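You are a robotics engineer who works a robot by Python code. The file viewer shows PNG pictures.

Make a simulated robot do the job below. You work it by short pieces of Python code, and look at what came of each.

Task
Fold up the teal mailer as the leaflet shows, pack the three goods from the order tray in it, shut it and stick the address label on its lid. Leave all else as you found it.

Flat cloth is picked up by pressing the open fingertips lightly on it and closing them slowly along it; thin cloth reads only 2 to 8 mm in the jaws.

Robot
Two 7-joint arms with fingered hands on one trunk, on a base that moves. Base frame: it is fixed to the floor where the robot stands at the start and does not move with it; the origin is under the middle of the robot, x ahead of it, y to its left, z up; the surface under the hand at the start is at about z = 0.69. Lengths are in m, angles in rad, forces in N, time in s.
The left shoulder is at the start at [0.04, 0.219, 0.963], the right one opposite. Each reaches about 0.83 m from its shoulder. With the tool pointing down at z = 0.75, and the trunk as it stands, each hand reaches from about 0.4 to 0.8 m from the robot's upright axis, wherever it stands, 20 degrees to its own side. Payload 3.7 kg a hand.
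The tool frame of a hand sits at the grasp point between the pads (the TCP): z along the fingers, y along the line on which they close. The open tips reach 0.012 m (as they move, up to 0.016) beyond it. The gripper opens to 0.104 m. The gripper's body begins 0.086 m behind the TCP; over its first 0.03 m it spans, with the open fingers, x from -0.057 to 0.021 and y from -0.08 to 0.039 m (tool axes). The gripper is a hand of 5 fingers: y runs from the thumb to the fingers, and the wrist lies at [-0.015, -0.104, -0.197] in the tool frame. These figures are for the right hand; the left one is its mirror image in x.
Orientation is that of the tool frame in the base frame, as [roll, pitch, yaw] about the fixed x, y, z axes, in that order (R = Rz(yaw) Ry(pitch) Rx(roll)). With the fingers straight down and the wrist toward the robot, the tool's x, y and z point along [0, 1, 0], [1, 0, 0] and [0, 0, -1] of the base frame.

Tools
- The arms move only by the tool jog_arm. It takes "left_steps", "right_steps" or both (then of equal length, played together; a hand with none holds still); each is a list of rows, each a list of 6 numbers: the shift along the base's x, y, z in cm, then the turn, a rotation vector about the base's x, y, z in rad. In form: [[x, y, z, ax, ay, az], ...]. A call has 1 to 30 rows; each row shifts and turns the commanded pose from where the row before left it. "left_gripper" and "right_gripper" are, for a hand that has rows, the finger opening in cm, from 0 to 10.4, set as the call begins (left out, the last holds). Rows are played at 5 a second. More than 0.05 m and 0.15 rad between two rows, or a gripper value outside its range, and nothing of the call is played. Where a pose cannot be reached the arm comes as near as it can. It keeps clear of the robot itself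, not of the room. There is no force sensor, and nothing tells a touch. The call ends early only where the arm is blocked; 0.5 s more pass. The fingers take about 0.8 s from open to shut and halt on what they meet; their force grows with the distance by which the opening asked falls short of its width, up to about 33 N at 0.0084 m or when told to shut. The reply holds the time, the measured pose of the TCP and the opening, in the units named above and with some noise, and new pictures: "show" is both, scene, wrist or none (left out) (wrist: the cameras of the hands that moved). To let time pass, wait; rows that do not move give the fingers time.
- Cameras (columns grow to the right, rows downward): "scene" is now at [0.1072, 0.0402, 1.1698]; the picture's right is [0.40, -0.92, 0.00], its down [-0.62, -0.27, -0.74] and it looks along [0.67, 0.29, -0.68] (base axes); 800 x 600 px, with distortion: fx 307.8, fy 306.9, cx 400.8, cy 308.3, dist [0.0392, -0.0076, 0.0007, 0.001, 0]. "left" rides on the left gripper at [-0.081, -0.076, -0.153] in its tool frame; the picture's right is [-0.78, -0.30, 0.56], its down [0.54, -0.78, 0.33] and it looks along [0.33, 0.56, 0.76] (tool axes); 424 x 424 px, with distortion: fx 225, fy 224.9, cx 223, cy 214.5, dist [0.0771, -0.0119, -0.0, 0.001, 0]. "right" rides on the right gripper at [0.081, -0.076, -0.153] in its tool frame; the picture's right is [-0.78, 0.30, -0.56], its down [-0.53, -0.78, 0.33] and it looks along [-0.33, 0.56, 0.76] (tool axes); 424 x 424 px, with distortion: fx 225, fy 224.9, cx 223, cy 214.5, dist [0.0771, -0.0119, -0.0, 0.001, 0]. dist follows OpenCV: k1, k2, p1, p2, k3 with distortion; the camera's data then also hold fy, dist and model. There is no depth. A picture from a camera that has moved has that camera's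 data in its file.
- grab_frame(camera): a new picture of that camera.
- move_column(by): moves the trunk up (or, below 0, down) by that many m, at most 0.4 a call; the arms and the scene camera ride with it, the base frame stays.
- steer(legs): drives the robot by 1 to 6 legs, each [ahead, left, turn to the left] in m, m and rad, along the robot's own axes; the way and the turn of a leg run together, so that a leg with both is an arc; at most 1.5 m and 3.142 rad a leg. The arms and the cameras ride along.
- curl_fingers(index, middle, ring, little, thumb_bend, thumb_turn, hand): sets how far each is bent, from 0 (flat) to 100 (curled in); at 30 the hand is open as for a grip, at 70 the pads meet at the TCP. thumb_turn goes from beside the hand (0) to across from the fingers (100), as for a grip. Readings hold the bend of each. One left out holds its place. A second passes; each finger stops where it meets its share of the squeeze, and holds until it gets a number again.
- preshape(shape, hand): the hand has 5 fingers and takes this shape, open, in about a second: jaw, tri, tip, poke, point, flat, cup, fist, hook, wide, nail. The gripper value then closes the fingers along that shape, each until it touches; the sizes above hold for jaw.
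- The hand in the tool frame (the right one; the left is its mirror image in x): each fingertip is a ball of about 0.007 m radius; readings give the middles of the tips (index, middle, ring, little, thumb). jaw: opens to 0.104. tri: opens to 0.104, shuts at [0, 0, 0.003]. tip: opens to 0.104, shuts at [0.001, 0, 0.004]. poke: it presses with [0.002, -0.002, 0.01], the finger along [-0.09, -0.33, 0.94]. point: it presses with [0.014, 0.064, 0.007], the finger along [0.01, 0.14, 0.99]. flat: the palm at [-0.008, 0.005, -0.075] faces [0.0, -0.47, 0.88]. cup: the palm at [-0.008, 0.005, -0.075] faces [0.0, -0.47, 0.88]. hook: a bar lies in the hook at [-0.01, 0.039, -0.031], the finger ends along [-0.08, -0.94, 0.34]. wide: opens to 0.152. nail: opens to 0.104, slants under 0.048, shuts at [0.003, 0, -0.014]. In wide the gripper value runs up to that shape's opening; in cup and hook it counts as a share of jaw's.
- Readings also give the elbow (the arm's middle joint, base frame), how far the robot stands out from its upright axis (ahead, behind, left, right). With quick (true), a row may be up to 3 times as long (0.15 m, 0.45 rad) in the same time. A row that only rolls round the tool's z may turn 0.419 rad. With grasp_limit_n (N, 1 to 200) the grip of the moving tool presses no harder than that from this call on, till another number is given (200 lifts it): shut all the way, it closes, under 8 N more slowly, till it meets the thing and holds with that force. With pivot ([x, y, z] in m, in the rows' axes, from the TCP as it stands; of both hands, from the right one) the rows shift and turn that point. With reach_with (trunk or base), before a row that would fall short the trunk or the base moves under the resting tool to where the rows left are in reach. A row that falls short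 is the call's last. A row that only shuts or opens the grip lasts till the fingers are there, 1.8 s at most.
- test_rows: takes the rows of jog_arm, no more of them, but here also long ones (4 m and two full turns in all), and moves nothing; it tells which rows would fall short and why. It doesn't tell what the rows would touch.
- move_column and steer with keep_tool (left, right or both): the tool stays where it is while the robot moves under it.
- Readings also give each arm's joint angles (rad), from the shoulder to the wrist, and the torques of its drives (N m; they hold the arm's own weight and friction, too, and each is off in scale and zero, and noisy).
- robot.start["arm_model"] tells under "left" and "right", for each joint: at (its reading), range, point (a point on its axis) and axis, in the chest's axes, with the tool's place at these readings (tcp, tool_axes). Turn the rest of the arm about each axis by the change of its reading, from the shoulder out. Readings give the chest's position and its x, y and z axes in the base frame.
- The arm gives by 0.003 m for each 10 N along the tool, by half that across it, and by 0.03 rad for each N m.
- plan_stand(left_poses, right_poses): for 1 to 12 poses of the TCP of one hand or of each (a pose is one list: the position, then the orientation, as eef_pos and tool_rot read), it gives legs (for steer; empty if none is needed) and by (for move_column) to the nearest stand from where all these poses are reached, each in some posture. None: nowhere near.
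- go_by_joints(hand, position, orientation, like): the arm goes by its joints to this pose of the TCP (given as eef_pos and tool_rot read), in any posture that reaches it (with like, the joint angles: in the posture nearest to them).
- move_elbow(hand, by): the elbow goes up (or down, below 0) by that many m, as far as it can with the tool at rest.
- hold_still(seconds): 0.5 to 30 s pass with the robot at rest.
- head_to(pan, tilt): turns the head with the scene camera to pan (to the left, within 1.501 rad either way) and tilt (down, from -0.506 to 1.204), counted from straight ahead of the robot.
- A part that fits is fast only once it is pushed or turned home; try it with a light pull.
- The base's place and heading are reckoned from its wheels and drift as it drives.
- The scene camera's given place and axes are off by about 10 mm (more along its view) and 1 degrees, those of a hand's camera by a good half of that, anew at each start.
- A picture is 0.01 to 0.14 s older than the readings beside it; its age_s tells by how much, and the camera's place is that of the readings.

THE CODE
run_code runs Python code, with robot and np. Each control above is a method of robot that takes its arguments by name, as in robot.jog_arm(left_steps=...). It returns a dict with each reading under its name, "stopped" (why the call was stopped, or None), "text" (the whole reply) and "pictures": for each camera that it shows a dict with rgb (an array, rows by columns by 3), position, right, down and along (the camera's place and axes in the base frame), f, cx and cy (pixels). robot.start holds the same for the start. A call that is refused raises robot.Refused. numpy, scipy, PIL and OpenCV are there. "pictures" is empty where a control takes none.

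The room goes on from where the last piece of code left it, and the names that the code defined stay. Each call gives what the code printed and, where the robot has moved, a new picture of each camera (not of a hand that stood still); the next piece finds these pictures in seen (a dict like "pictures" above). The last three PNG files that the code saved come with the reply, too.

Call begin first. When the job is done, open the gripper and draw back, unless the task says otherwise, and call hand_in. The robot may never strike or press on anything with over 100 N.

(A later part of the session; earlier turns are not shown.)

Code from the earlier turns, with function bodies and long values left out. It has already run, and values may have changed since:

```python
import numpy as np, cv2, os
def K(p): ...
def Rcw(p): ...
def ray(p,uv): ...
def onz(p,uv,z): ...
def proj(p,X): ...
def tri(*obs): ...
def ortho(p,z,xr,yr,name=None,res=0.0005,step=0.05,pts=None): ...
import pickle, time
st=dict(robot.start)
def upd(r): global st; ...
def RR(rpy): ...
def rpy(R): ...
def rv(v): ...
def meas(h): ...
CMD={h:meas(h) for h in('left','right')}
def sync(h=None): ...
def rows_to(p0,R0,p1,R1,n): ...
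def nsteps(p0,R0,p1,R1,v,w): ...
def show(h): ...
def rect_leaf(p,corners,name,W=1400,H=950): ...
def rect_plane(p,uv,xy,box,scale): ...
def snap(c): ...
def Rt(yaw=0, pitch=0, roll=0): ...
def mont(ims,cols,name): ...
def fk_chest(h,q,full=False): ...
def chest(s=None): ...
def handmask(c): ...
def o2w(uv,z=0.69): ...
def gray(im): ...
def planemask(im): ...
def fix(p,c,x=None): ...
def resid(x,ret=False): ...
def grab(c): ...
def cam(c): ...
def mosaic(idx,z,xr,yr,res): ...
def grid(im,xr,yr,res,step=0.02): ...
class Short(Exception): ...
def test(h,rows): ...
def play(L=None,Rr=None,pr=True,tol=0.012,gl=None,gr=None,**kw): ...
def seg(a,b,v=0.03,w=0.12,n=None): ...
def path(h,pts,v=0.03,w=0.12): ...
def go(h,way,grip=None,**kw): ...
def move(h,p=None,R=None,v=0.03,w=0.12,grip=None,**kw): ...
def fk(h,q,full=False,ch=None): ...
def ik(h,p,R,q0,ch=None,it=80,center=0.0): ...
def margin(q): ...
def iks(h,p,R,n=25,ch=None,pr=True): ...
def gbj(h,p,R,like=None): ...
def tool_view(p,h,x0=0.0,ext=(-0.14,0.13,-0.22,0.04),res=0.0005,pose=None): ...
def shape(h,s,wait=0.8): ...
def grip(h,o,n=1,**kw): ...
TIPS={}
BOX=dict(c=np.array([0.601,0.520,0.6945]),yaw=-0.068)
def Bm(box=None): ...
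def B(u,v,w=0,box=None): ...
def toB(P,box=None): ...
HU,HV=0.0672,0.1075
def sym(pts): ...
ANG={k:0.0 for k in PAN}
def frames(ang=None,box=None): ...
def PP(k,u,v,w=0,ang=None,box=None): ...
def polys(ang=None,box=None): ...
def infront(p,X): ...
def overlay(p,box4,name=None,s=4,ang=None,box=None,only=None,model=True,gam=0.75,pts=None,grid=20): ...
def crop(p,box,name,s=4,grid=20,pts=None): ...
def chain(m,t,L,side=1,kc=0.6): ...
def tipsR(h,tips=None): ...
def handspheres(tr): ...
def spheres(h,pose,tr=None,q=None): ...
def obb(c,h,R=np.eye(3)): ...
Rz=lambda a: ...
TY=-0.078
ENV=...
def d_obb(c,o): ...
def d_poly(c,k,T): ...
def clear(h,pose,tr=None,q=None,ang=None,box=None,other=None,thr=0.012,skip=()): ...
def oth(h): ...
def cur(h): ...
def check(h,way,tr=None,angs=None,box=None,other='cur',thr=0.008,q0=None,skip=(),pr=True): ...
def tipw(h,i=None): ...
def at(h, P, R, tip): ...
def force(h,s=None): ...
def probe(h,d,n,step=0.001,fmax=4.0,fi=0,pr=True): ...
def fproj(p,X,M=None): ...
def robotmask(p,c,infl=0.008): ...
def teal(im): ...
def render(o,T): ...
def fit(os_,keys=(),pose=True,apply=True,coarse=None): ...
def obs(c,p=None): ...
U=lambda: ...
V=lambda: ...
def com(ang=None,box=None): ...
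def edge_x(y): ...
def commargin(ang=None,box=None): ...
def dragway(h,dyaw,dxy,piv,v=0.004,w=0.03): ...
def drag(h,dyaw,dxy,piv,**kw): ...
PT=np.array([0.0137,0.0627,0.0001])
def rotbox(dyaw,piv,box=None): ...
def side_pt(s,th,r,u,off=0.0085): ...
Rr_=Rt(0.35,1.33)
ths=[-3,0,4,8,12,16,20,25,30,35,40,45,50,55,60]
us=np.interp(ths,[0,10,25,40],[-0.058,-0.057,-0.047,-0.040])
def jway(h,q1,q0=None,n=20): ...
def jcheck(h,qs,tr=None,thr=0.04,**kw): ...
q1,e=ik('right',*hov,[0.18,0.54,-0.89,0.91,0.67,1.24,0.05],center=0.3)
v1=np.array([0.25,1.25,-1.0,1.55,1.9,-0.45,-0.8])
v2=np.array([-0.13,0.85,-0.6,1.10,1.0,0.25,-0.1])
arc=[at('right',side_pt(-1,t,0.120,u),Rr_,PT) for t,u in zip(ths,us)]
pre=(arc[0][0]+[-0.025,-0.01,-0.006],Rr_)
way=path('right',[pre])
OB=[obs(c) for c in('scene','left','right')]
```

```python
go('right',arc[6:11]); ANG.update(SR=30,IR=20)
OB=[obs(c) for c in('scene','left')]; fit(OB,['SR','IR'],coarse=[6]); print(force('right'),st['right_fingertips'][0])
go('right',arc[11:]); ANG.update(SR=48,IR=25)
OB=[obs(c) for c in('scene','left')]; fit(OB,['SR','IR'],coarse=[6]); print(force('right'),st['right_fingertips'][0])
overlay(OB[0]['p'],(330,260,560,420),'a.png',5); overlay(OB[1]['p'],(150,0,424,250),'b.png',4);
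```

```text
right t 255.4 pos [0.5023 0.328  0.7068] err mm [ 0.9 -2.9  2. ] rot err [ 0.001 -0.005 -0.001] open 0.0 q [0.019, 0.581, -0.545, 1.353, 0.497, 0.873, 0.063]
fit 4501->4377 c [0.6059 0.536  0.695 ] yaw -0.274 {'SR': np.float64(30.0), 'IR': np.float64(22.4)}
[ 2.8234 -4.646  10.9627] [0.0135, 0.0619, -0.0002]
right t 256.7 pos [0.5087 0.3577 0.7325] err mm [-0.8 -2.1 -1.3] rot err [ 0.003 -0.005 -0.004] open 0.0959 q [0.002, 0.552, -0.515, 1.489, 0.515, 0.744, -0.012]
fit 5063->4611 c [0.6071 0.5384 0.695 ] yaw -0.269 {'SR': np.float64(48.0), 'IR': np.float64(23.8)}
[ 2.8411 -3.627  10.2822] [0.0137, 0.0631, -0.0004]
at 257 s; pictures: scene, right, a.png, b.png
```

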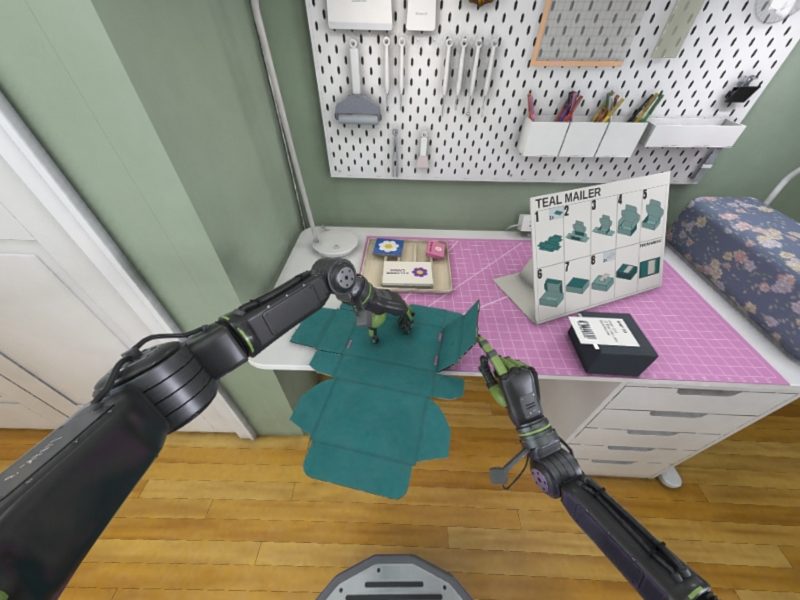

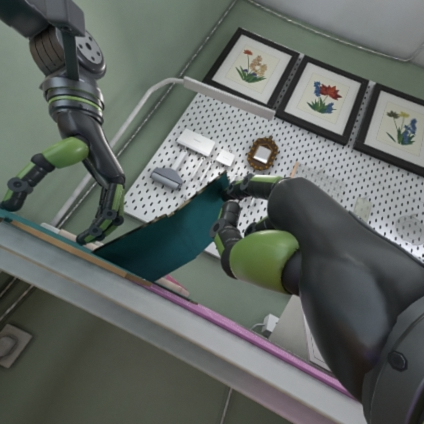

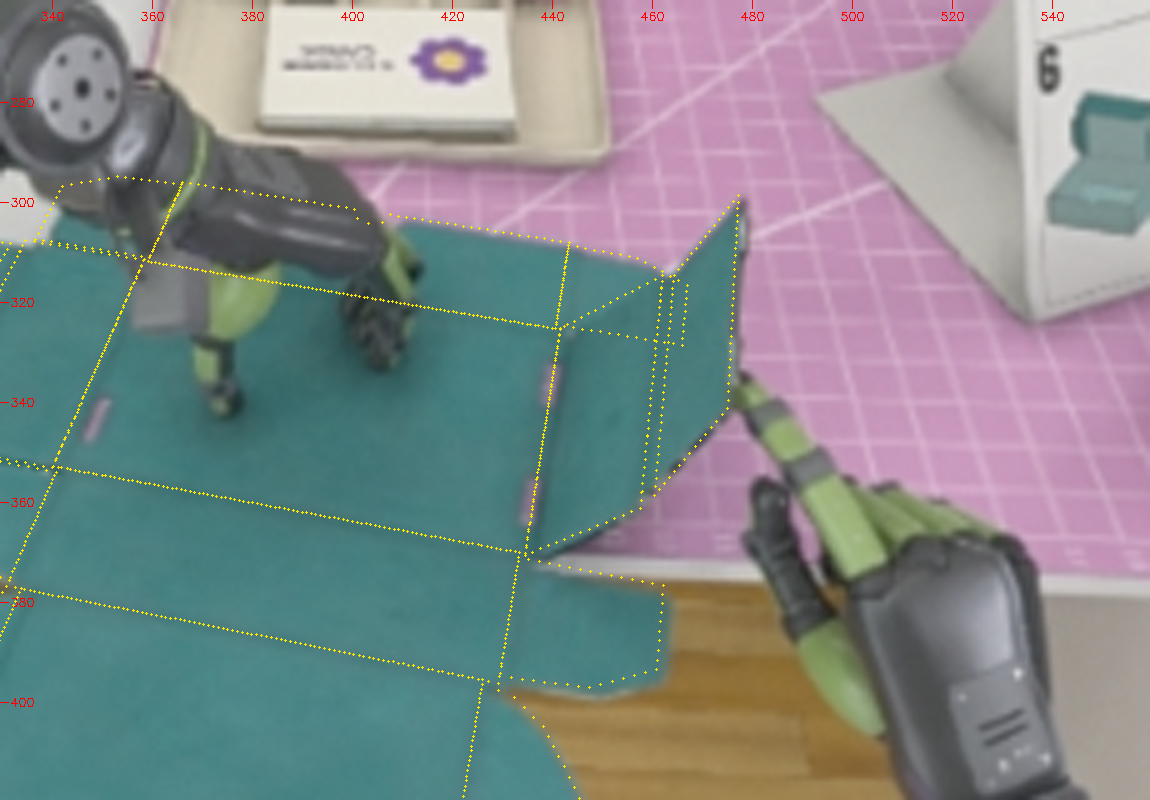

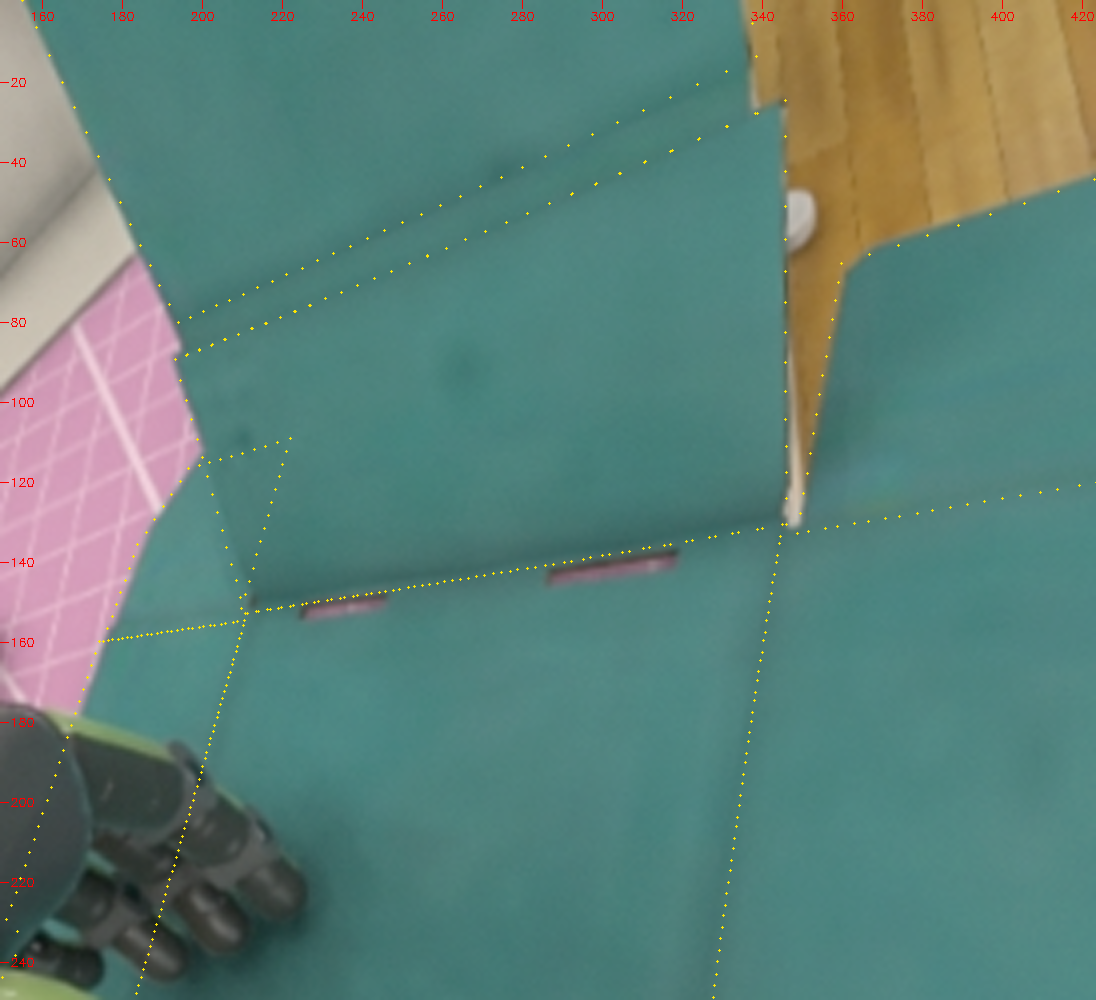

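```python
go('right',arc[5:-1][::-1]); upd(robot.hold_still(seconds=1.0)); ANG.update(SR=24,IR=0)
OB=[obs(c) for c in('scene','left','right')]; fit(OB[:2],['SR','IR'],coarse=[6])
overlay(OB[0]['p'],(330,260,560,420),'a.png',5);
upd(robot.hold_still(seconds=10.0)); OB=[obs(c) for c in('scene','left')]; fit(OB[:2],['SR','IR'])
```

```text
right t 258.8 pos [0.4823 0.313  0.6595] err mm [-1.  -1.9  0.5] rot err [ 0.001 -0.007  0.   ] open 0.0959 q [0.031, 0.545, -0.579, 1.143, 0.445, 1.049, 0.126]
fit 4910->4631 c [0.6063 0.5362 0.695 ] yaw -0.276 {'SR': np.float64(24.0), 'IR': np.float64(6.9)}
fit 4471->4268 c [0.6055 0.5342 0.695 ] yaw -0.276 {'SR': np.float64(24.0), 'IR': np.float64(10.2)}
at 270 s; pictures: scene, right, a.png
```

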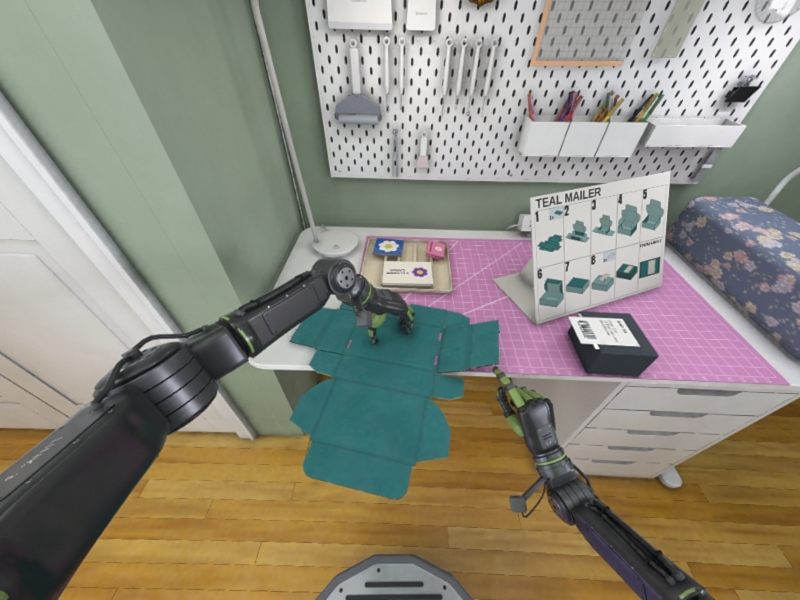

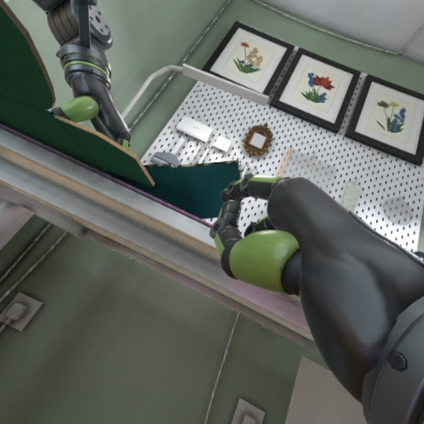

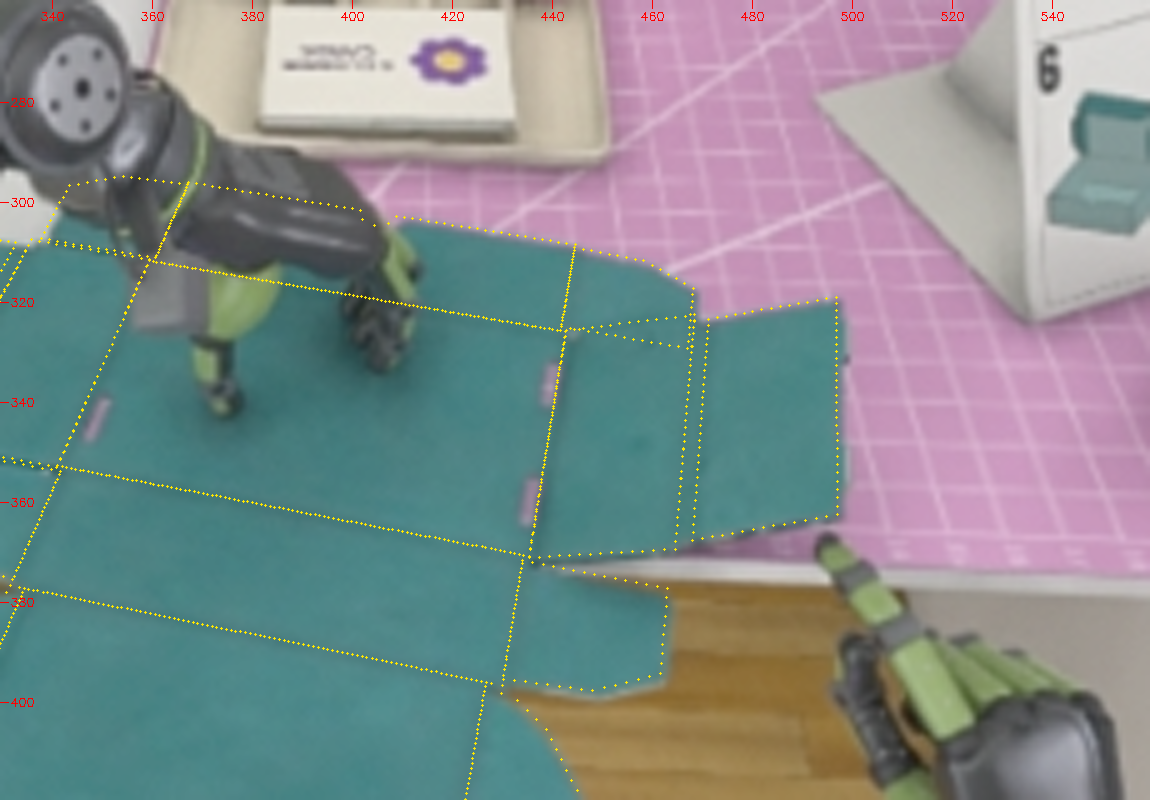

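```python
ANG.update(SR=23,IR=8); BOX['c']=np.array([0.6055,0.5355,0.695]); BOX['yaw']=-0.275
move('right',CMD['right'][0]+[-0.06,-0.03,-0.01])
r=upd(robot.move_column(by=-0.10,keep_tool='both')); show('left'); show('right'); print(force('left'),st['chest position'])
BF=dict(c=np.array([0.605,0.525,0.695]),yaw=-0.04)
def back_pt(K_,r,v,box=None,off=0.009,dl=None):
    dl=min(max(K_,0)*0.35,8) if dl is None else dl
    a={'K':K_,'lid':dl}; return PP('lid',-0.131-r,v,-off,a,box),a
HT=np.array([[0.0062,0.0592,0.004],[-0.011,0.0591,0.0044],[-0.0275,0.0603,-0.0008],[-0.0437,0.0569,-0.0197],[0.0409,0.0555,-0.047]])
Ks=[0,5,10,20,30,40,50,60,70,80,90,100,108,116]
for yawL,pitL,uu,vv in[(-1.35,0.35,0.025,0.03),(-1.5,0.35,0.02,0.02),(-1.35,0.2,0.025,0.04)]:
    RLh=Rt(BF['yaw']+yawL,pitL); hl=at('left',B(uu,vv,0.0075,BF),RLh,HT[0])
    _,ql=check('left',[hl]*len(Ks),HT,angs=[back_pt(k,0.03,0)[1] for k in Ks],box=BF,thr=0.02,skip=('base','desk'),other=None)
for yawR in(0.3,0.6):
    Ru=Rt(yawR,1.55); wy=[at('right',back_pt(k,0.03,0.0,BF)[0],Ru,PT) for k in Ks]
    check('right',[wy[0]]*3+wy,angs=[{}]*3+[back_pt(k,0.03,0)[1] for k in Ks],box=BF,thr=0.02,other=spheres('left',hl,HT,ql))
```

```text
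right t 271.7 pos [0.4234 0.2813 0.6503] err mm [ 0.1 -3.6  1.3] rot err [ 0.001 -0.007 -0.002] open 0.0959 q [-0.122, 0.625, -0.539, 1.199, 0.461, 1.154, 0.131]
left t 273.9 pos [0.6109 0.5459 0.707 ] err mm [-1.8 -1.1  7. ] rot err [-0.005  0.    -0.002] open 0.0618 q [1.239, 0.291, -1.154, 1.105, 1.421, -1.105, -0.464]
right t 273.9 pos [0.4231 0.2838 0.6506] err mm [-0.2 -1.1  1.6] rot err [ 0.001 -0.005  0.   ] open 0.0959 q [-0.288, 0.813, -0.412, 1.663, 0.635, 0.906, 0.0]
[-2.3932  6.7491 20.8462] [0.0159, 0.5644, 0.9691]
left n 14 margin 0.77 ikerr 0.0000 {'palm~dL': (0, 13), 'ringT~F': (7, 0), 'thb~dL': (10, 13), 'palm~lid': (12, 13), 'thbT~lid': (14, 13), 'flange~dL': (15, 13), 'thb~lid': (16, 13), 'thbT~K': (17, 13), 'midT~F': (18, 0), 'cam~dL': (19, 9), 'ring~F': (20, 0), 'thb~K': (20, 13)}
left n 14 margin 0.63 ikerr 0.0000 {'palm~dL': (9, 13), 'ringT~F': (10, 0), 'thbT~lid': (12, 13), 'flange~dL': (13, 13), 'thbT~K': (15, 13), 'palm~lid': (16, 13), 'thb~lid': (18, 13), 'thb~dL': (19, 13), 'thb~K': (20, 13)}
left n 14 margin 0.79 ikerr 0.0000 {'palm~dL': (-9, 13), 'thb~dL': (3, 13), 'ringT~F': (7, 0), 'flange~dL': (7, 13), 'palm~lid': (8, 13), 'cam~dL': (11, 9), 'thb~lid': (12, 13), 'thbT~lid': (14, 13), 'midT~F': (18, 0), 'thbT~K': (19, 13)}
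right n 17 margin 0.59 ikerr 0.0000 {'ring~K': (-5, 16), 'ringT~K': (-4, 16), 'thb~K': (-3, 16), 'mid~K': (-3, 16), 'midT~K': (-3, 16), 'lit~K': (-2, 16), 'thbT~K': (-2, 16), 'litT~K': (-2, 16), 'idx~lid': (-1, 0), 'idxT~lid': (0, 0), 'thb~desk': (0, 16), 'thb~base': (0, 16), 'mid~lid': (7, 16), 'ringT~base': (8, 16), 'ring~base': (8, 16), 'thbT~lid': (9, 16), 'litT~base': (10, 16), 'lit~base': (10, 16), 'ring~lid': (11, 16), 'midT~base': (12, 16), 'ringT~desk': (12, 16), 'mid~base': (12, 16), 'palm~desk': (12, 16), 'litT~desk': (12, 16), 'ring~desk': (13, 16), 'lit~desk': (14, 16), 'midT~desk': (15, 16), 'lit~lid': (16, 16), 'mid~desk': (16, 16), 'thb~lid': (17, 16)}
right n 17 margin 0.71 ikerr 0.0000 {'palm~desk': (-15, 16), 'lit~K': (-9, 16), 'ring~K': (-9, 16), 'thb~K': (-8, 16), 'mid~K': (-8, 16), 'ringT~K': (-8, 16), 'litT~K': (-8, 15), 'midT~K': (-7, 16), 'thbT~K': (-5, 16), 'thb~desk': (-4, 16), 'thb~base': (-3, 16), 'idx~lid': (-1, 0), 'idxT~lid': (0, 0), 'mid~lid': (1, 16), 'palm~SR': (1, 16), 'palm~eKR': (2, 16), 'palm~K': (2, 16), 'palm~base': (2, 16), 'ring~lid': (4, 16), 'lit~lid': (6, 16), 'thbT~lid': (7, 16), 'ringT~base': (7, 16), 'litT~base': (7, 16), 'ring~base': (8, 16), 'flange~desk': (9, 16), 'lit~base': (10, 16), 'midT~base': (10, 16), 'palm~lid': (11, 16), 'ringT~desk': (12, 16), 'mid~base': (12, 16), 'litT~desk': (12, 16), 'palm~dR': (13, 16), 'ring~desk': (13, 16), 'lit~desk': (14, 16), 'lit~eKR': (15, 16), 'midT~desk': (15, 16), 'thb~lid': (15, 16), 'litT~eKR': (15, 16), 'mid~desk': (16, 16), 'lit~dR': (19, 16)}
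at 274 s; pictures: scene, right
```

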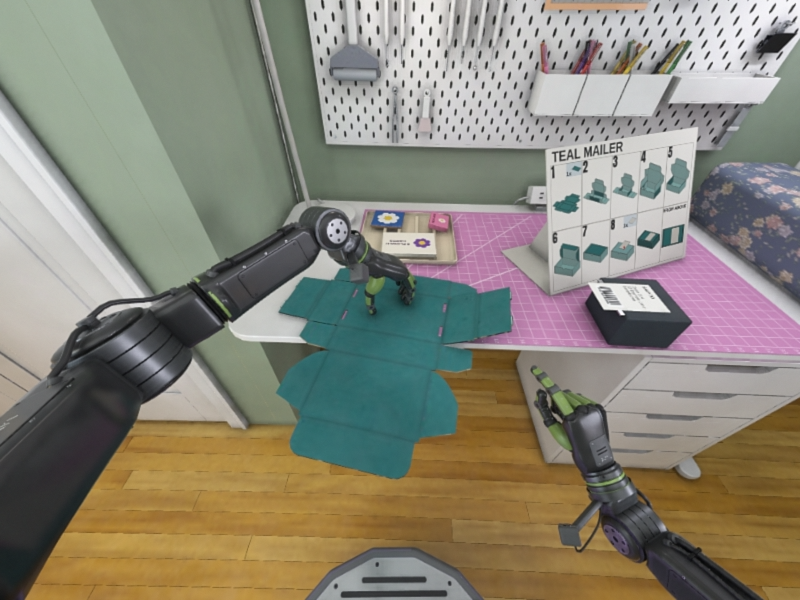

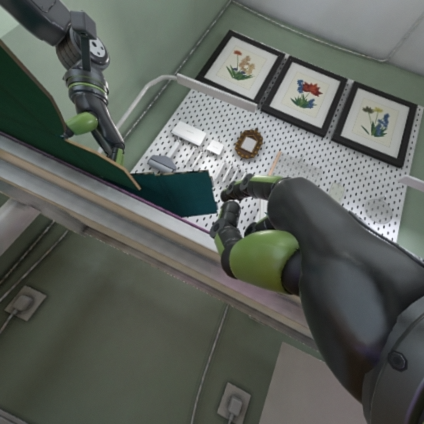

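```python
def Rback(k): return Rt(0.3,1.55-0.6*np.clip((k-35)/80,0,1))
wy=[at('right',back_pt(k,0.03,0.0,BF)[0],Rback(k),PT) for k in Ks]
RLh=Rt(BF['yaw']-1.5,0.42); hl=at('left',B(0.024,0.02,0.0075,BF),RLh,HT[0])
_,ql=check('left',[hl]*len(Ks),HT,angs=[back_pt(k,0.03,0)[1] for k in Ks],box=BF,thr=0.015,skip=('base',),other=None)
_,q=check('right',[wy[0]]*3+wy,angs=[{}]*3+[back_pt(k,0.03,0)[1] for k in Ks],box=BF,thr=0.012,other=spheres('left',hl,HT,ql)); print(q)
g=(wy[0][0]+[0,0,-0.015],wy[0][1])
way=path('right',[(np.array([0.42,0.29,0.59]),Rback(0)),(g[0]+[0,0,-0.015],g[1]),g]); check('right',way,thr=0.02)
RP=Rt(-1.6,-0.3); a=at('left',B(-0.282,0.115,-0.010),RP,PT)
wl=path('left',[(CMD['left'][0]+[0,0,0.08],CMD['left'][1]),(a[0]+[0.06,0.04,0.12],RP),(a[0]+[0,0,0.04],RP),a,(a[0]+[-0.01,-0.1,0],RP)]); check('left',wl,TIPS[('point',None)],other=spheres('right',g));
```

```text
left n 14 margin 0.53 ikerr 0.0000 {'midT~desk': (3, 0), 'idxT~desk': (3, 0), 'ringT~F': (7, 0), 'ringT~desk': (8, 0)}
right n 17 margin 0.20 ikerr 0.0000 {'idx~lid': (-1, 0), 'idxT~lid': (0, 0)}
[-0.0151 -0.2056 -0.1766  1.9797  0.3935 -0.4746 -0.5608]
right n 11 margin 0.54 ikerr 0.0000 {'idx~lid': (14, 10), 'idxT~lid': (15, 10)}
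left n 24 margin 0.37 ikerr 0.0000 {'idxT~tuck': (-8, 20), 'idxT~lid': (-6, 23), 'idx~tuck': (-5, 20), 'idx~lid': (-4, 23)}
at 274 s; pictures: none, as the robot has not moved
```

```python
def Rback(k): return Rt(0.42,1.55-0.45*np.clip((k-35)/80,0,1))
wy=[at('right',back_pt(k,0.04,-0.02,BF)[0],Rback(k),PT) for k in Ks]
_,q=check('right',[wy[0]]*3+wy,angs=[{}]*3+[back_pt(k,0.03,0)[1] for k in Ks],box=BF,thr=0.012,other=spheres('left',hl,HT,ql)); print(q)
g=(wy[0][0]+[0,0,-0.012],wy[0][1])
go('right',path('right',[(np.array([0.40,0.29,0.59]),Rback(0)),(g[0]+[0,0,-0.015],g[1])],v=0.025)); move('right',g[0],v=0.005)
move('left',CMD['left'][0]+[0,0,0.012],v=0.004); move('left',CMD['left'][0]+[0,0,0.07]); sync('left')
shape('left','point')
go('left',path('left',[(a[0]+[0.06,0.04,0.12],RP),(a[0]+[0,0,0.04],RP)])); move('left',a[0],v=0.012)
OB=[obs(c) for c in('scene',)]; fit(OB,['SR']); print(commargin(),toB(tipw('left',0)))
```

```text
right n 17 margin 0.61 ikerr 0.0000 {'idx~lid': (-1, 0), 'idxT~lid': (0, 0), 'ring~lid': (11, 16), 'ring~K': (11, 16)}
[ 0.1088  0.2061 -0.3525  1.8534  0.6662 -0.146  -0.4125]
right t 277.3 pos [0.4352 0.4959 0.5973] err mm [-2.4 -2.9  1. ] rot err [ 0.001 -0.004  0.001] open 0.0959 q [-0.023, 0.258, -0.689, 1.236, 0.328, 1.145, -0.129]
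right t 278.2 pos [0.4361 0.496  0.6119] err mm [-1.5 -2.8  0.6] rot err [ 0.001 -0.005  0.004] open 0.0959 q [-0.038, 0.276, -0.679, 1.314, 0.335, 1.089, -0.141]
left t 279.8 pos [0.6113 0.5456 0.7159] err mm [-1.4 -1.4  3.9] rot err [-0.005  0.002 -0.001] open 0.0612 q [1.255, 0.291, -1.147, 1.114, 1.422, -1.124, -0.449]
left t 280.9 pos [0.6134 0.5439 0.784 ] err mm [ 0.7 -3.1  2. ] rot err [-0.005  0.002 -0.001] open 0.0612 q [1.361, 0.284, -1.101, 1.127, 1.45, -1.239, -0.396]
left t 286.8 pos [0.3781 0.7861 0.7439] err mm [-2.7  3.9  0.3] rot err [ 0.    -0.006 -0.006] open 0.0959 q [1.127, 1.14, -1.054, 2.131, 1.667, -1.473, -0.611]
left t 288.0 pos [0.3788 0.7837 0.706 ] err mm [-2.   1.5  2.4] rot err [-0.002 -0.004 -0.004] open 0.0959 q [1.072, 1.145, -1.131, 2.122, 1.59, -1.374, -0.639]
fit 3800->3626 c [0.6041 0.5355 0.695 ] yaw -0.282 {'SR': np.float64(25.1)}
0.016678288433569666 [-0.2843  0.1136 -0.0078]
at 288 s; pictures: scene, right, left
```

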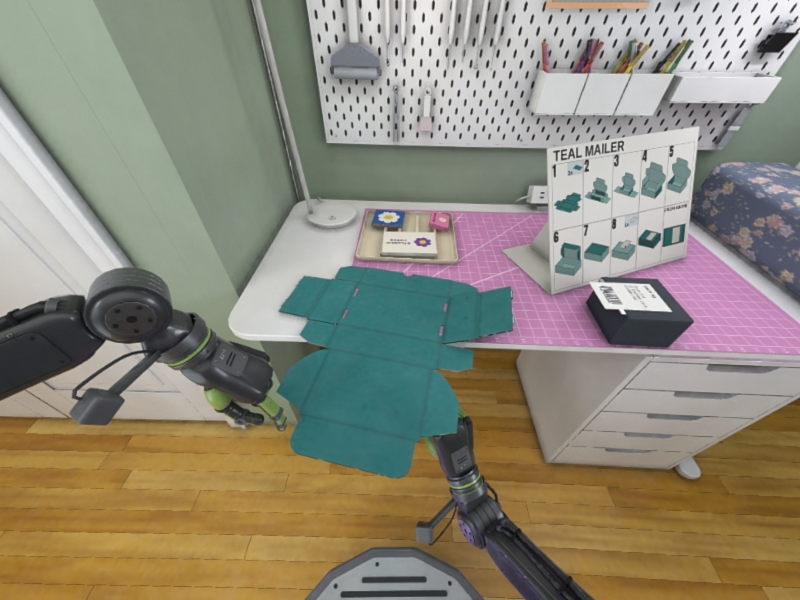

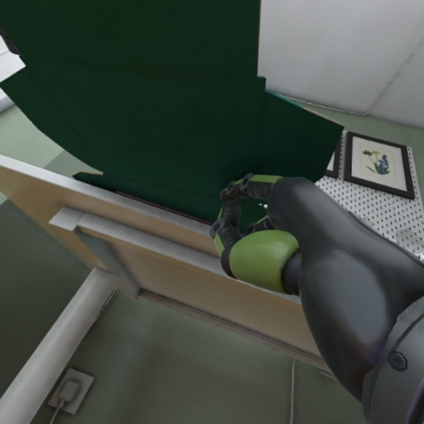

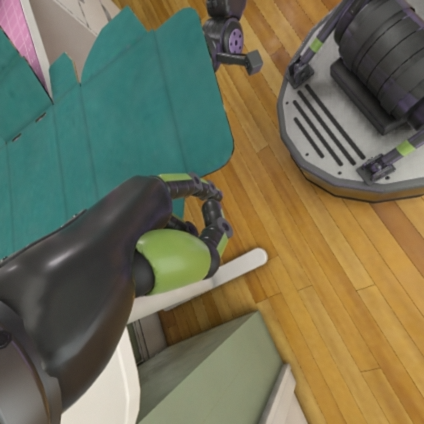

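```python
move('left',CMD['left'][0]-V()*0.012,v=0.004,pr=False)
for k in range(5):
    move('left',CMD['left'][0]-V()*0.018+U()*0.001,v=0.004,pr=False)
    BOX['yaw']+=0.06
    OB=[obs(c) for c in('scene',)]; fit(OB,coarse=[6]); print(commargin(),toB(tipw('left',0)))
    if commargin()<0.009 or BOX['yaw']>-0.07: break
```

```text
fit 3801->3544 c [0.6063 0.5355 0.695 ] yaw -0.229 {}
0.018204178280076477 [-0.28    0.099  -0.0093]
fit 3888->3534 c [0.6087 0.5369 0.695 ] yaw -0.158 {}
0.0198854057845812 [-0.2746  0.0989 -0.0089]
fit 4110->3543 c [0.6123 0.5377 0.695 ] yaw -0.083 {}
0.0231470918917569 [-0.2708  0.1001 -0.0103]
fit 3881->3438 c [0.6153 0.5383 0.695 ] yaw -0.016 {}
0.02617481411709599 [-0.2683  0.0995 -0.0093]
at 295 s; pictures: scene, left
```

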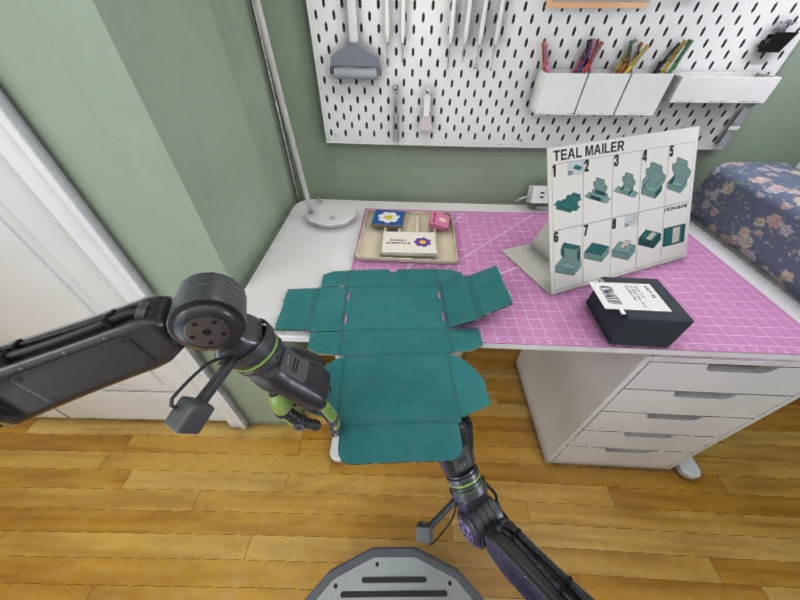

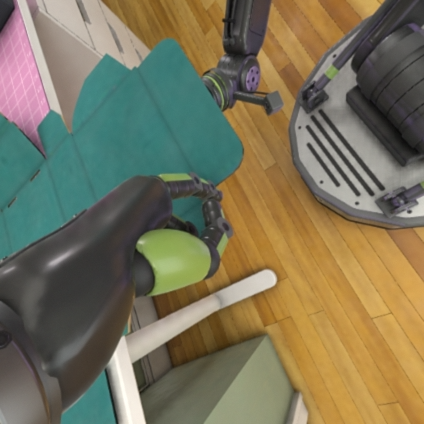

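```python
move('left',CMD['left'][0]+V()*0.02,v=0.008); move('left',CMD['left'][0]+[0.04,0.04,0.12])
shape('left','flat'); upd(robot.curl_fingers(index=30,middle=30,ring=30,little=30,hand='left')); upd(robot.hold_still(seconds=0.8)); print(st['left_bend'],st['left_fingertips'])
RLh=Rt(BOX['yaw']-1.45,0.42); hl=at('left',B(0.022,0.015,0.0075),RLh,tipsR('left')[0])
way=path('left',[(hl[0]+[-0.03,0.02,0.09],RLh),(hl[0]+[0,0,0.03],RLh)]); check('left',way)
_,ql=check('left',[hl]*len(Ks),None,angs=[back_pt(k,0.03,0)[1] for k in Ks],thr=0.015,skip=('base',),other=None)
go('left',way); move('left',hl[0]+[0,0,0.008],v=0.012)
probe('left',[0,0,-1],16,fmax=5); print(st['left_fingertips'],toB(tipw('left')))
```

```text
left t 296.2 pos [0.3654 0.7196 0.7034] err mm [-2.8  0.2 -0.2] rot err [-0.001 -0.005 -0.006] open 0.0959 q [1.087, 0.965, -1.157, 2.178, 1.487, -1.407, -0.415]
left t 297.7 pos [0.4026 0.7626 0.825 ] err mm [-5.6  3.2  1.4] rot err [-0.001 -0.004 -0.004] open 0.0959 q [1.325, 0.984, -0.99, 2.012, 1.784, -1.665, -0.515]
[30.0, 30.0, 30.0, 34.0, 33.0, 10.0] [[-0.006, 0.0582, 0.0024], [0.0114, 0.0595, 0.0044], [0.028, 0.0591, 0.0004], [0.0469, 0.0543, -0.0171], [-0.0413, 0.0572, -0.0473]]
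left n 12 margin 0.43 ikerr 0.0000 {}
left n 14 margin 0.65 ikerr 0.0000 {'midT~desk': (2, 0), 'idxT~desk': (3, 0), 'ringT~desk': (6, 0), 'ringT~F': (6, 0), 'palm~dL': (11, 13), 'thbT~lid': (14, 13), 'flange~dL': (14, 13)}
left t 304.6 pos [0.6372 0.6064 0.7118] err mm [-0.6 -1.   0.8] rot err [-0.    -0.003 -0.001] open 0.0461 q [1.121, 0.353, -0.86, 0.805, 1.904, -1.222, -1.3]
left t 305.4 pos [0.6354 0.61   0.6905] err mm [-2.4  2.6  1.5] rot err [-0.002 -0.001  0.   ] open 0.0461 q [1.094, 0.337, -0.85, 0.757, 1.902, -1.22, -1.36]
0 cmd [21.4 69.4 -7. ] err [-2.1  0.7  2. ] tip [19.7 15.7 16.7] [-0.006, 0.0582, 0.0024] dF [0. 0. 0.]
1 cmd [21.4 69.4 -8. ] err [-1.2  0.2  1.4] tip [20.7 15.2 15. ] [-0.006, 0.0582, 0.0024] dF [0. 0. 0.]
2 cmd [21.4 69.4 -9. ] err [-1.4  0.2  2.4] tip [20.5 15.2 15.1] [-0.006, 0.0582, 0.0024] dF [ 0.   0.2 -0.3]
3 cmd [ 21.4  69.4 -10. ] err [-1.5  1.3  0.4] tip [20.4 16.3 12.1] [-0.006, 0.0582, 0.0024] dF [0.2 0.2 0. ]
4 cmd [ 21.4  69.4 -11. ] err [-2.   1.6  0.9] tip [19.9 16.6 11.5] [-0.006, 0.0582, 0.0024] dF [ 0.5 -0.4 -0.5]
5 cmd [ 21.4  69.4 -12. ] err [0.7 2.1 0.4] tip [22.6 17.1 10. ] [-0.006, 0.0582, 0.0024] dF [ 0.7 -1.1 -0. ]
6 cmd [ 21.4  69.4 -13. ] err [-0.7  1.7  1. ] tip [21.2 16.7  9.6] [-0.006, 0.0582, 0.0024] dF [ 0.6 -0.4 -0.5]
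7 cmd [ 21.4  69.4 -14. ] err [0.2 1.3 0.2] tip [22.1 16.4  7.9] [-0.006, 0.0582, 0.0024] dF [ 0.1 -0.  -1. ]
8 cmd [ 21.4  69.4 -15. ] err [0.4 1.6 1.3] tip [22.3 15.5  7.9] [-0.0061, 0.0592, 0.003] dF [ 0.8  0.6 -0.9]
9 cmd [ 21.4  69.4 -16. ] err [-1.   1.2  0.1] tip [21.3 15.9  6.3] [-0.0057, 0.0588, 0.0021] dF [-0.3  0.1 -1.8]
10 cmd [ 21.4  69.4 -17. ] err [-2.8  2.2  1.1] tip [18.5 16.7  6.5] [-0.0066, 0.0589, 0.0023] dF [ 1.4 -1.1 -3.3]
11 cmd [ 21.4  69.4 -18. ] err [-1.1  0.4  3.4] tip [21.1 15.3  7. ] [-0.0057, 0.0583, 0.0028] dF [ 1.5  0.5 -5.3]
[[-0.0057, 0.0583, 0.0028], [0.0113, 0.06, 0.0035], [0.0283, 0.0605, -0.0006], [0.047, 0.0552, -0.0178], [-0.0413, 0.0572, -0.0473]] [[ 0.0211  0.0153  0.007 ]
 [ 0.0382  0.0155  0.0072]
 [ 0.0549  0.0188  0.0112]
 [ 0.0719  0.0329  0.0247]
 [-0.0171  0.0326  0.052 ]]
at 313 s; pictures: scene, left
```

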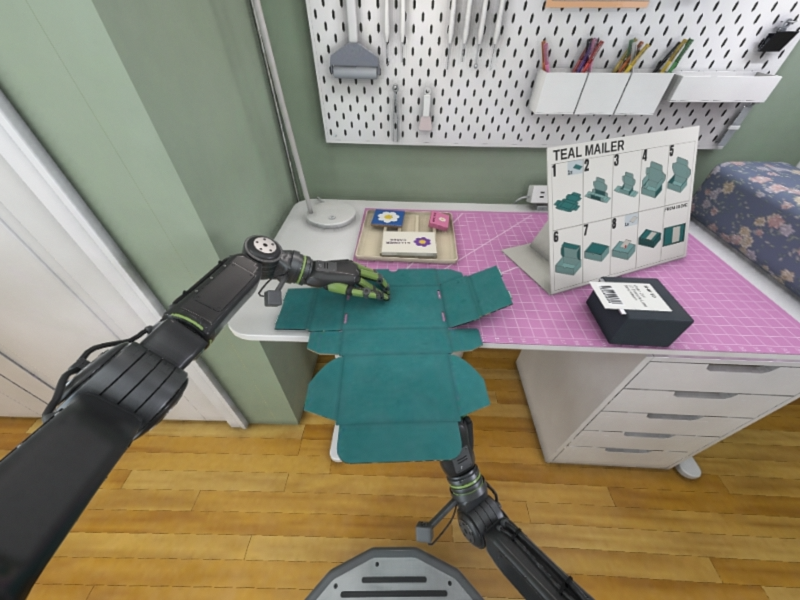

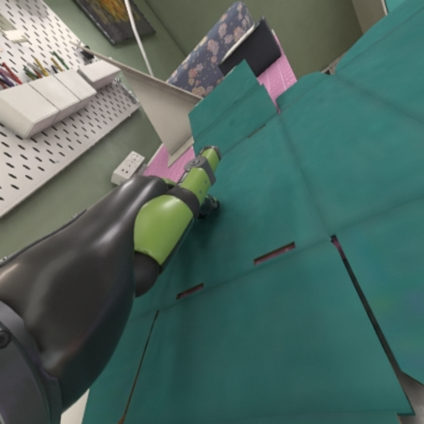

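```python
move('left',CMD['left'][0]+[0,0,-0.0015]); print(force('left'))
Ks=[0,3,6]+list(range(10,117,5))
wy=[at('right',back_pt(k,0.04,-0.015)[0],Rback(k),PT) for k in Ks]
check('right',wy,angs=[back_pt(k,0.03,0)[1] for k in Ks],thr=0.012)
move('right',wy[0][0]+[0,0,-0.008],wy[0][1],v=0.01); f0=force('right'); print(f0)
i30=Ks.index(30); go('right',wy[:i30+1]); print(force('right'),force('left'),st['right_fingertips'][0]); ANG.update(K=30,lid=8)
OB=[obs(c) for c in('scene','left')]; fit(OB,['K','lid'],coarse=[4])
i60=Ks.index(60); go('right',wy[i30+1:i60+1]); print(force('right'),force('left'),st['right_fingertips'][0]); ANG.update(K=60)
OB=[obs(c) for c in('scene','left')]; fit(OB,['K','lid'],coarse=[4])
overlay(OB[0]['p'],(260,200,540,440),'a.png',4);
```

```text
left t 313.6 pos [0.6364 0.6075 0.6782] err mm [-1.4  0.1  2.7] rot err [-0.013 -0.005 -0.003] open 0.0444 q [1.082, 0.316, -0.838, 0.71, 1.906, -1.223, -1.408]
[ 3.4198  4.0401 18.2534]
right n 25 margin 0.55 ikerr 0.0000 {'idx~lid': (-1, 0), 'idxT~lid': (0, 0)}
right t 314.5 pos [0.4486 0.5111 0.6165] err mm [ 0.2 -1.9  1.2] rot err [ 0.001 -0.004 -0.001] open 0.0959 q [-0.007, 0.237, -0.684, 1.297, 0.33, 1.063, -0.152]
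[ 3.2733 -0.5175  8.6891]
right t 316.6 pos [0.4589 0.511  0.6826] err mm [-1.  -1.8  0.9] rot err [ 0.    -0.006 -0.001] open 0.0001 q [-0.042, 0.284, -0.632, 1.576, 0.365, 0.838, -0.194]
[ 5.5971  2.0757 11.781 ] [-0.2822  4.3356 10.3448] [0.014, 0.0634, 0.0004]
fit 12088->7896 c [0.6239 0.5317 0.695 ] yaw -0.016 {'K': np.float64(21.3), 'lid': np.float64(10.1)}
right t 318.4 pos [0.4888 0.5065 0.7239] err mm [-0.1 -2.1  1.8] rot err [-0.006 -0.006  0.005] open 0.0961 q [-0.03, 0.295, -0.545, 1.794, 0.435, 0.459, -0.234]
[ 6.6471 -1.0383 11.082 ] [-0.6754  4.4573 12.0707] [0.0141, 0.0623, -0.0001]
fit 13499->9598 c [0.6243 0.5231 0.695 ] yaw 0.001 {'K': np.float64(57.0), 'lid': np.float64(8.6)}
at 318 s; pictures: scene, right, left, a.png
```

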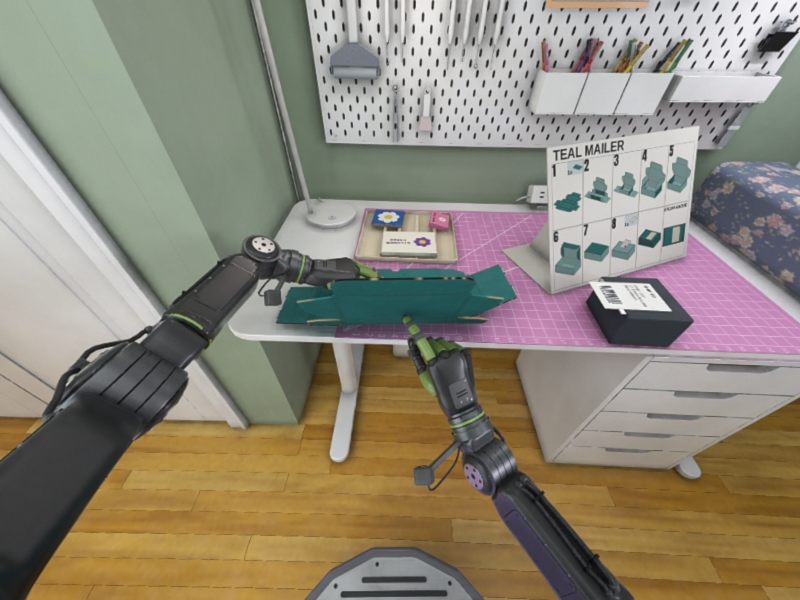

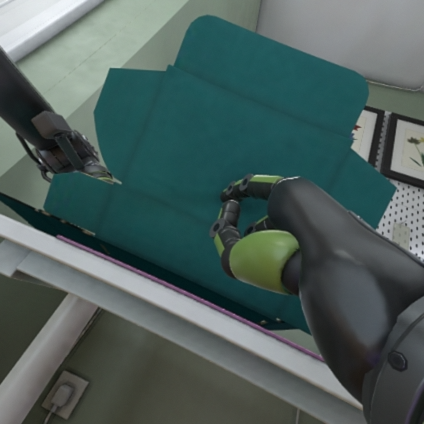

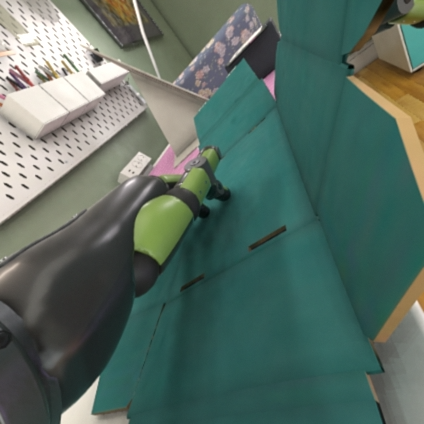

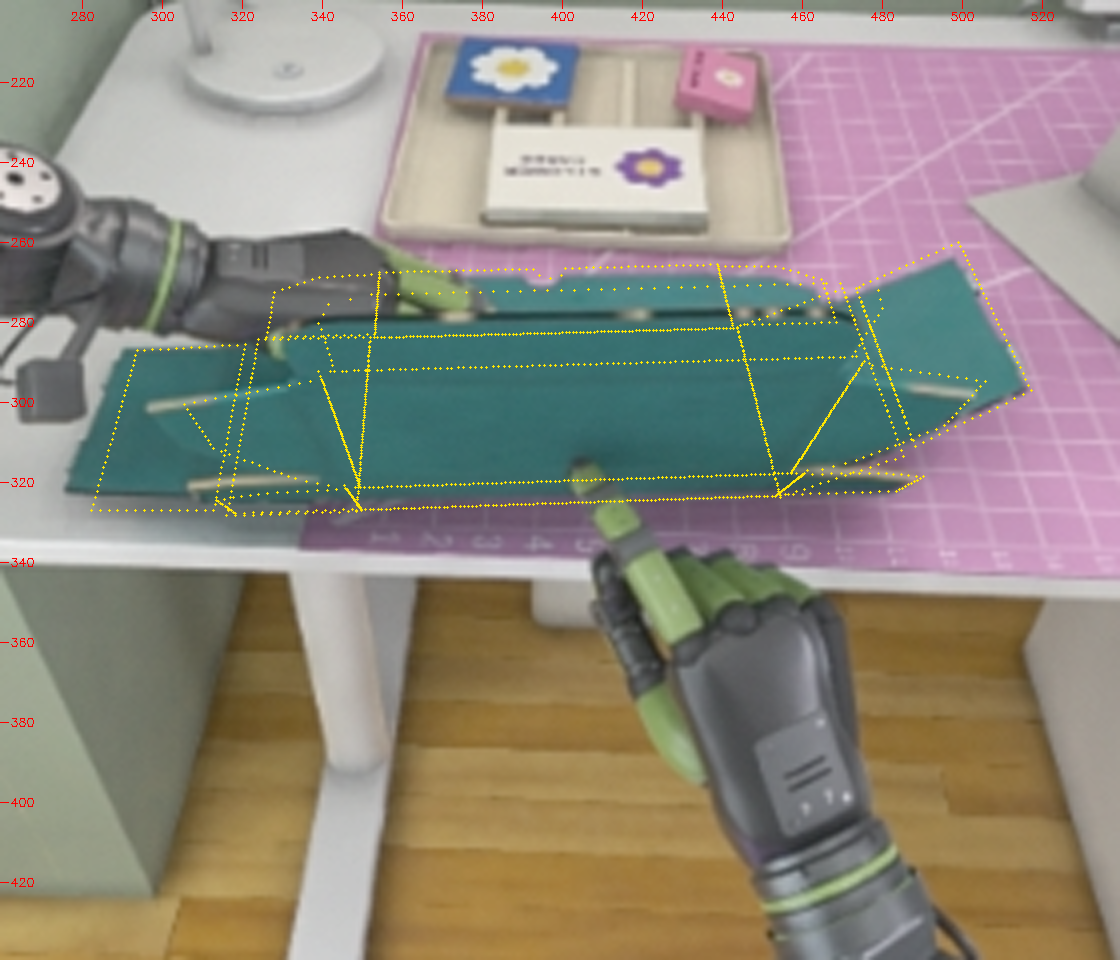

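```python
def Bm(box=None):
    b=box or BOX; c=np.array(b['c'],float); R=rv([0,0,b['yaw']])
    tp=b.get('tp',0.0); tr_=b.get('tr',0.0)
    if tp:   # >0: back edge lifts about front crease ; <0: front edge lifts about the back crease
        h=np.array([np.sign(tp)*HU,0,0]); Q=rv([0,np.radians(tp),0]); c=c+R@(h-Q@h); R=R@Q
    if tr_:  # >0: +v side lifts
        h=np.array([0,-np.sign(tr_)*HV,0]); Q=rv([np.radians(tr_),0,0]); c=c+R@(h-Q@h); R=R@Q
    return c,R
def fit(os_,keys=(),pose=True,apply=True,coarse=None,prior=0.1):
    keys=list(keys); n0=3 if pose else 0
    def un(x):
        box=dict(BOX); a=dict(ANG)
        if pose: box.update(c=BOX['c']+[x[0]*0.002,x[1]*0.002,0],yaw=BOX['yaw']+x[2]*0.01)
        for k,v in zip(keys,x[n0:]):
            if k in('tp','tr'): box[k]=BOX.get(k,0.0)+v*1.0
            else: a[k]=ANG[k]+v*2
        return a,box
    def res(x):
        a,b=un(x); T=frames(a,b); return np.concatenate([cv2.resize(cv2.GaussianBlur((render(o,T)-o['t'])*o['w'],(0,0),sg),None,fx=0.5,fy=0.5,interpolation=cv2.INTER_AREA).ravel() for o in os_])
    x=np.zeros(len(keys)+n0); c0=None
    for sg,hs in ([(8,2.0)]*3 if coarse else [])+[(3,1.0)]*3+[(1.2,0.5)]*3:
        r0=res(x); J=np.array([(res(x+hs*e)-res(x-hs*e))/(2*hs) for e in np.eye(len(x))]).T
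        m=np.abs(J).sum(1)>0; J=J[m]; cst=lambda r,x:float(np.abs(r).sum()) 
        d=-np.linalg.solve(J.T@J+prior*np.eye(len(x)),J.T@r0[m]+prior*x*0.2); cb=float(r0@r0); xb=x
        if c0 is None: c0=cst(r0,x)*4
        for s_ in(0.5,1,2,4):
            r=res(x+s_*d); c=float(r@r)
            if c<cb: cb,xb=c,x+s_*d
        x=xb
    a,b=un(x); print('fit %.0f->%.0f'%(c0,np.abs(res(x)).sum()*4),'c',b['c'],'yaw %.3f'%b['yaw'],{k:round(float(b[k] if k in('tp','tr') else a[k]),1) for k in keys})
    if apply: BOX.update(b); ANG.update(a)
    return a,b
BOX.update(c=np.array([0.617,0.538,0.695]),yaw=-0.016,tp=8.0); ANG.update(F=8,K=52,lid=10)
t0=time.time(); OB=[obs(c) for c in('scene','left','right')]; fit(OB,['tp','tr','F','K','lid'],coarse=True); print(time.time()-t0)
print(st['left_fingertips'],tipw('left'))
overlay(OB[0]['p'],(260,200,540,440),'a.png',4);overlay(OB[1]['p'],(0,0,424,424),'b.png',2);overlay(OB[2]['p'],(0,0,424,424),'c.png',2);
```

```text
fit 28025->10877 c [0.623  0.5343 0.695 ] yaw -0.030 {'tp': 3.3, 'tr': 1.6, 'F': 5.2, 'K': 53.1, 'lid': 3.0}
6.9236671924591064
[[-0.0218, 0.0603, 0.0011], [0.0088, 0.0613, 0.0049], [0.0281, 0.0596, 0.0008], [0.0467, 0.0558, -0.0178], [-0.0413, 0.0572, -0.0473]] [[0.6244 0.551  0.707 ]
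 [0.6551 0.552  0.7042]
 [0.6738 0.5575 0.7073]
 [0.6909 0.571  0.7225]
 [0.602  0.5723 0.7491]]
at 318 s; pictures: a.png, b.png, c.png
```

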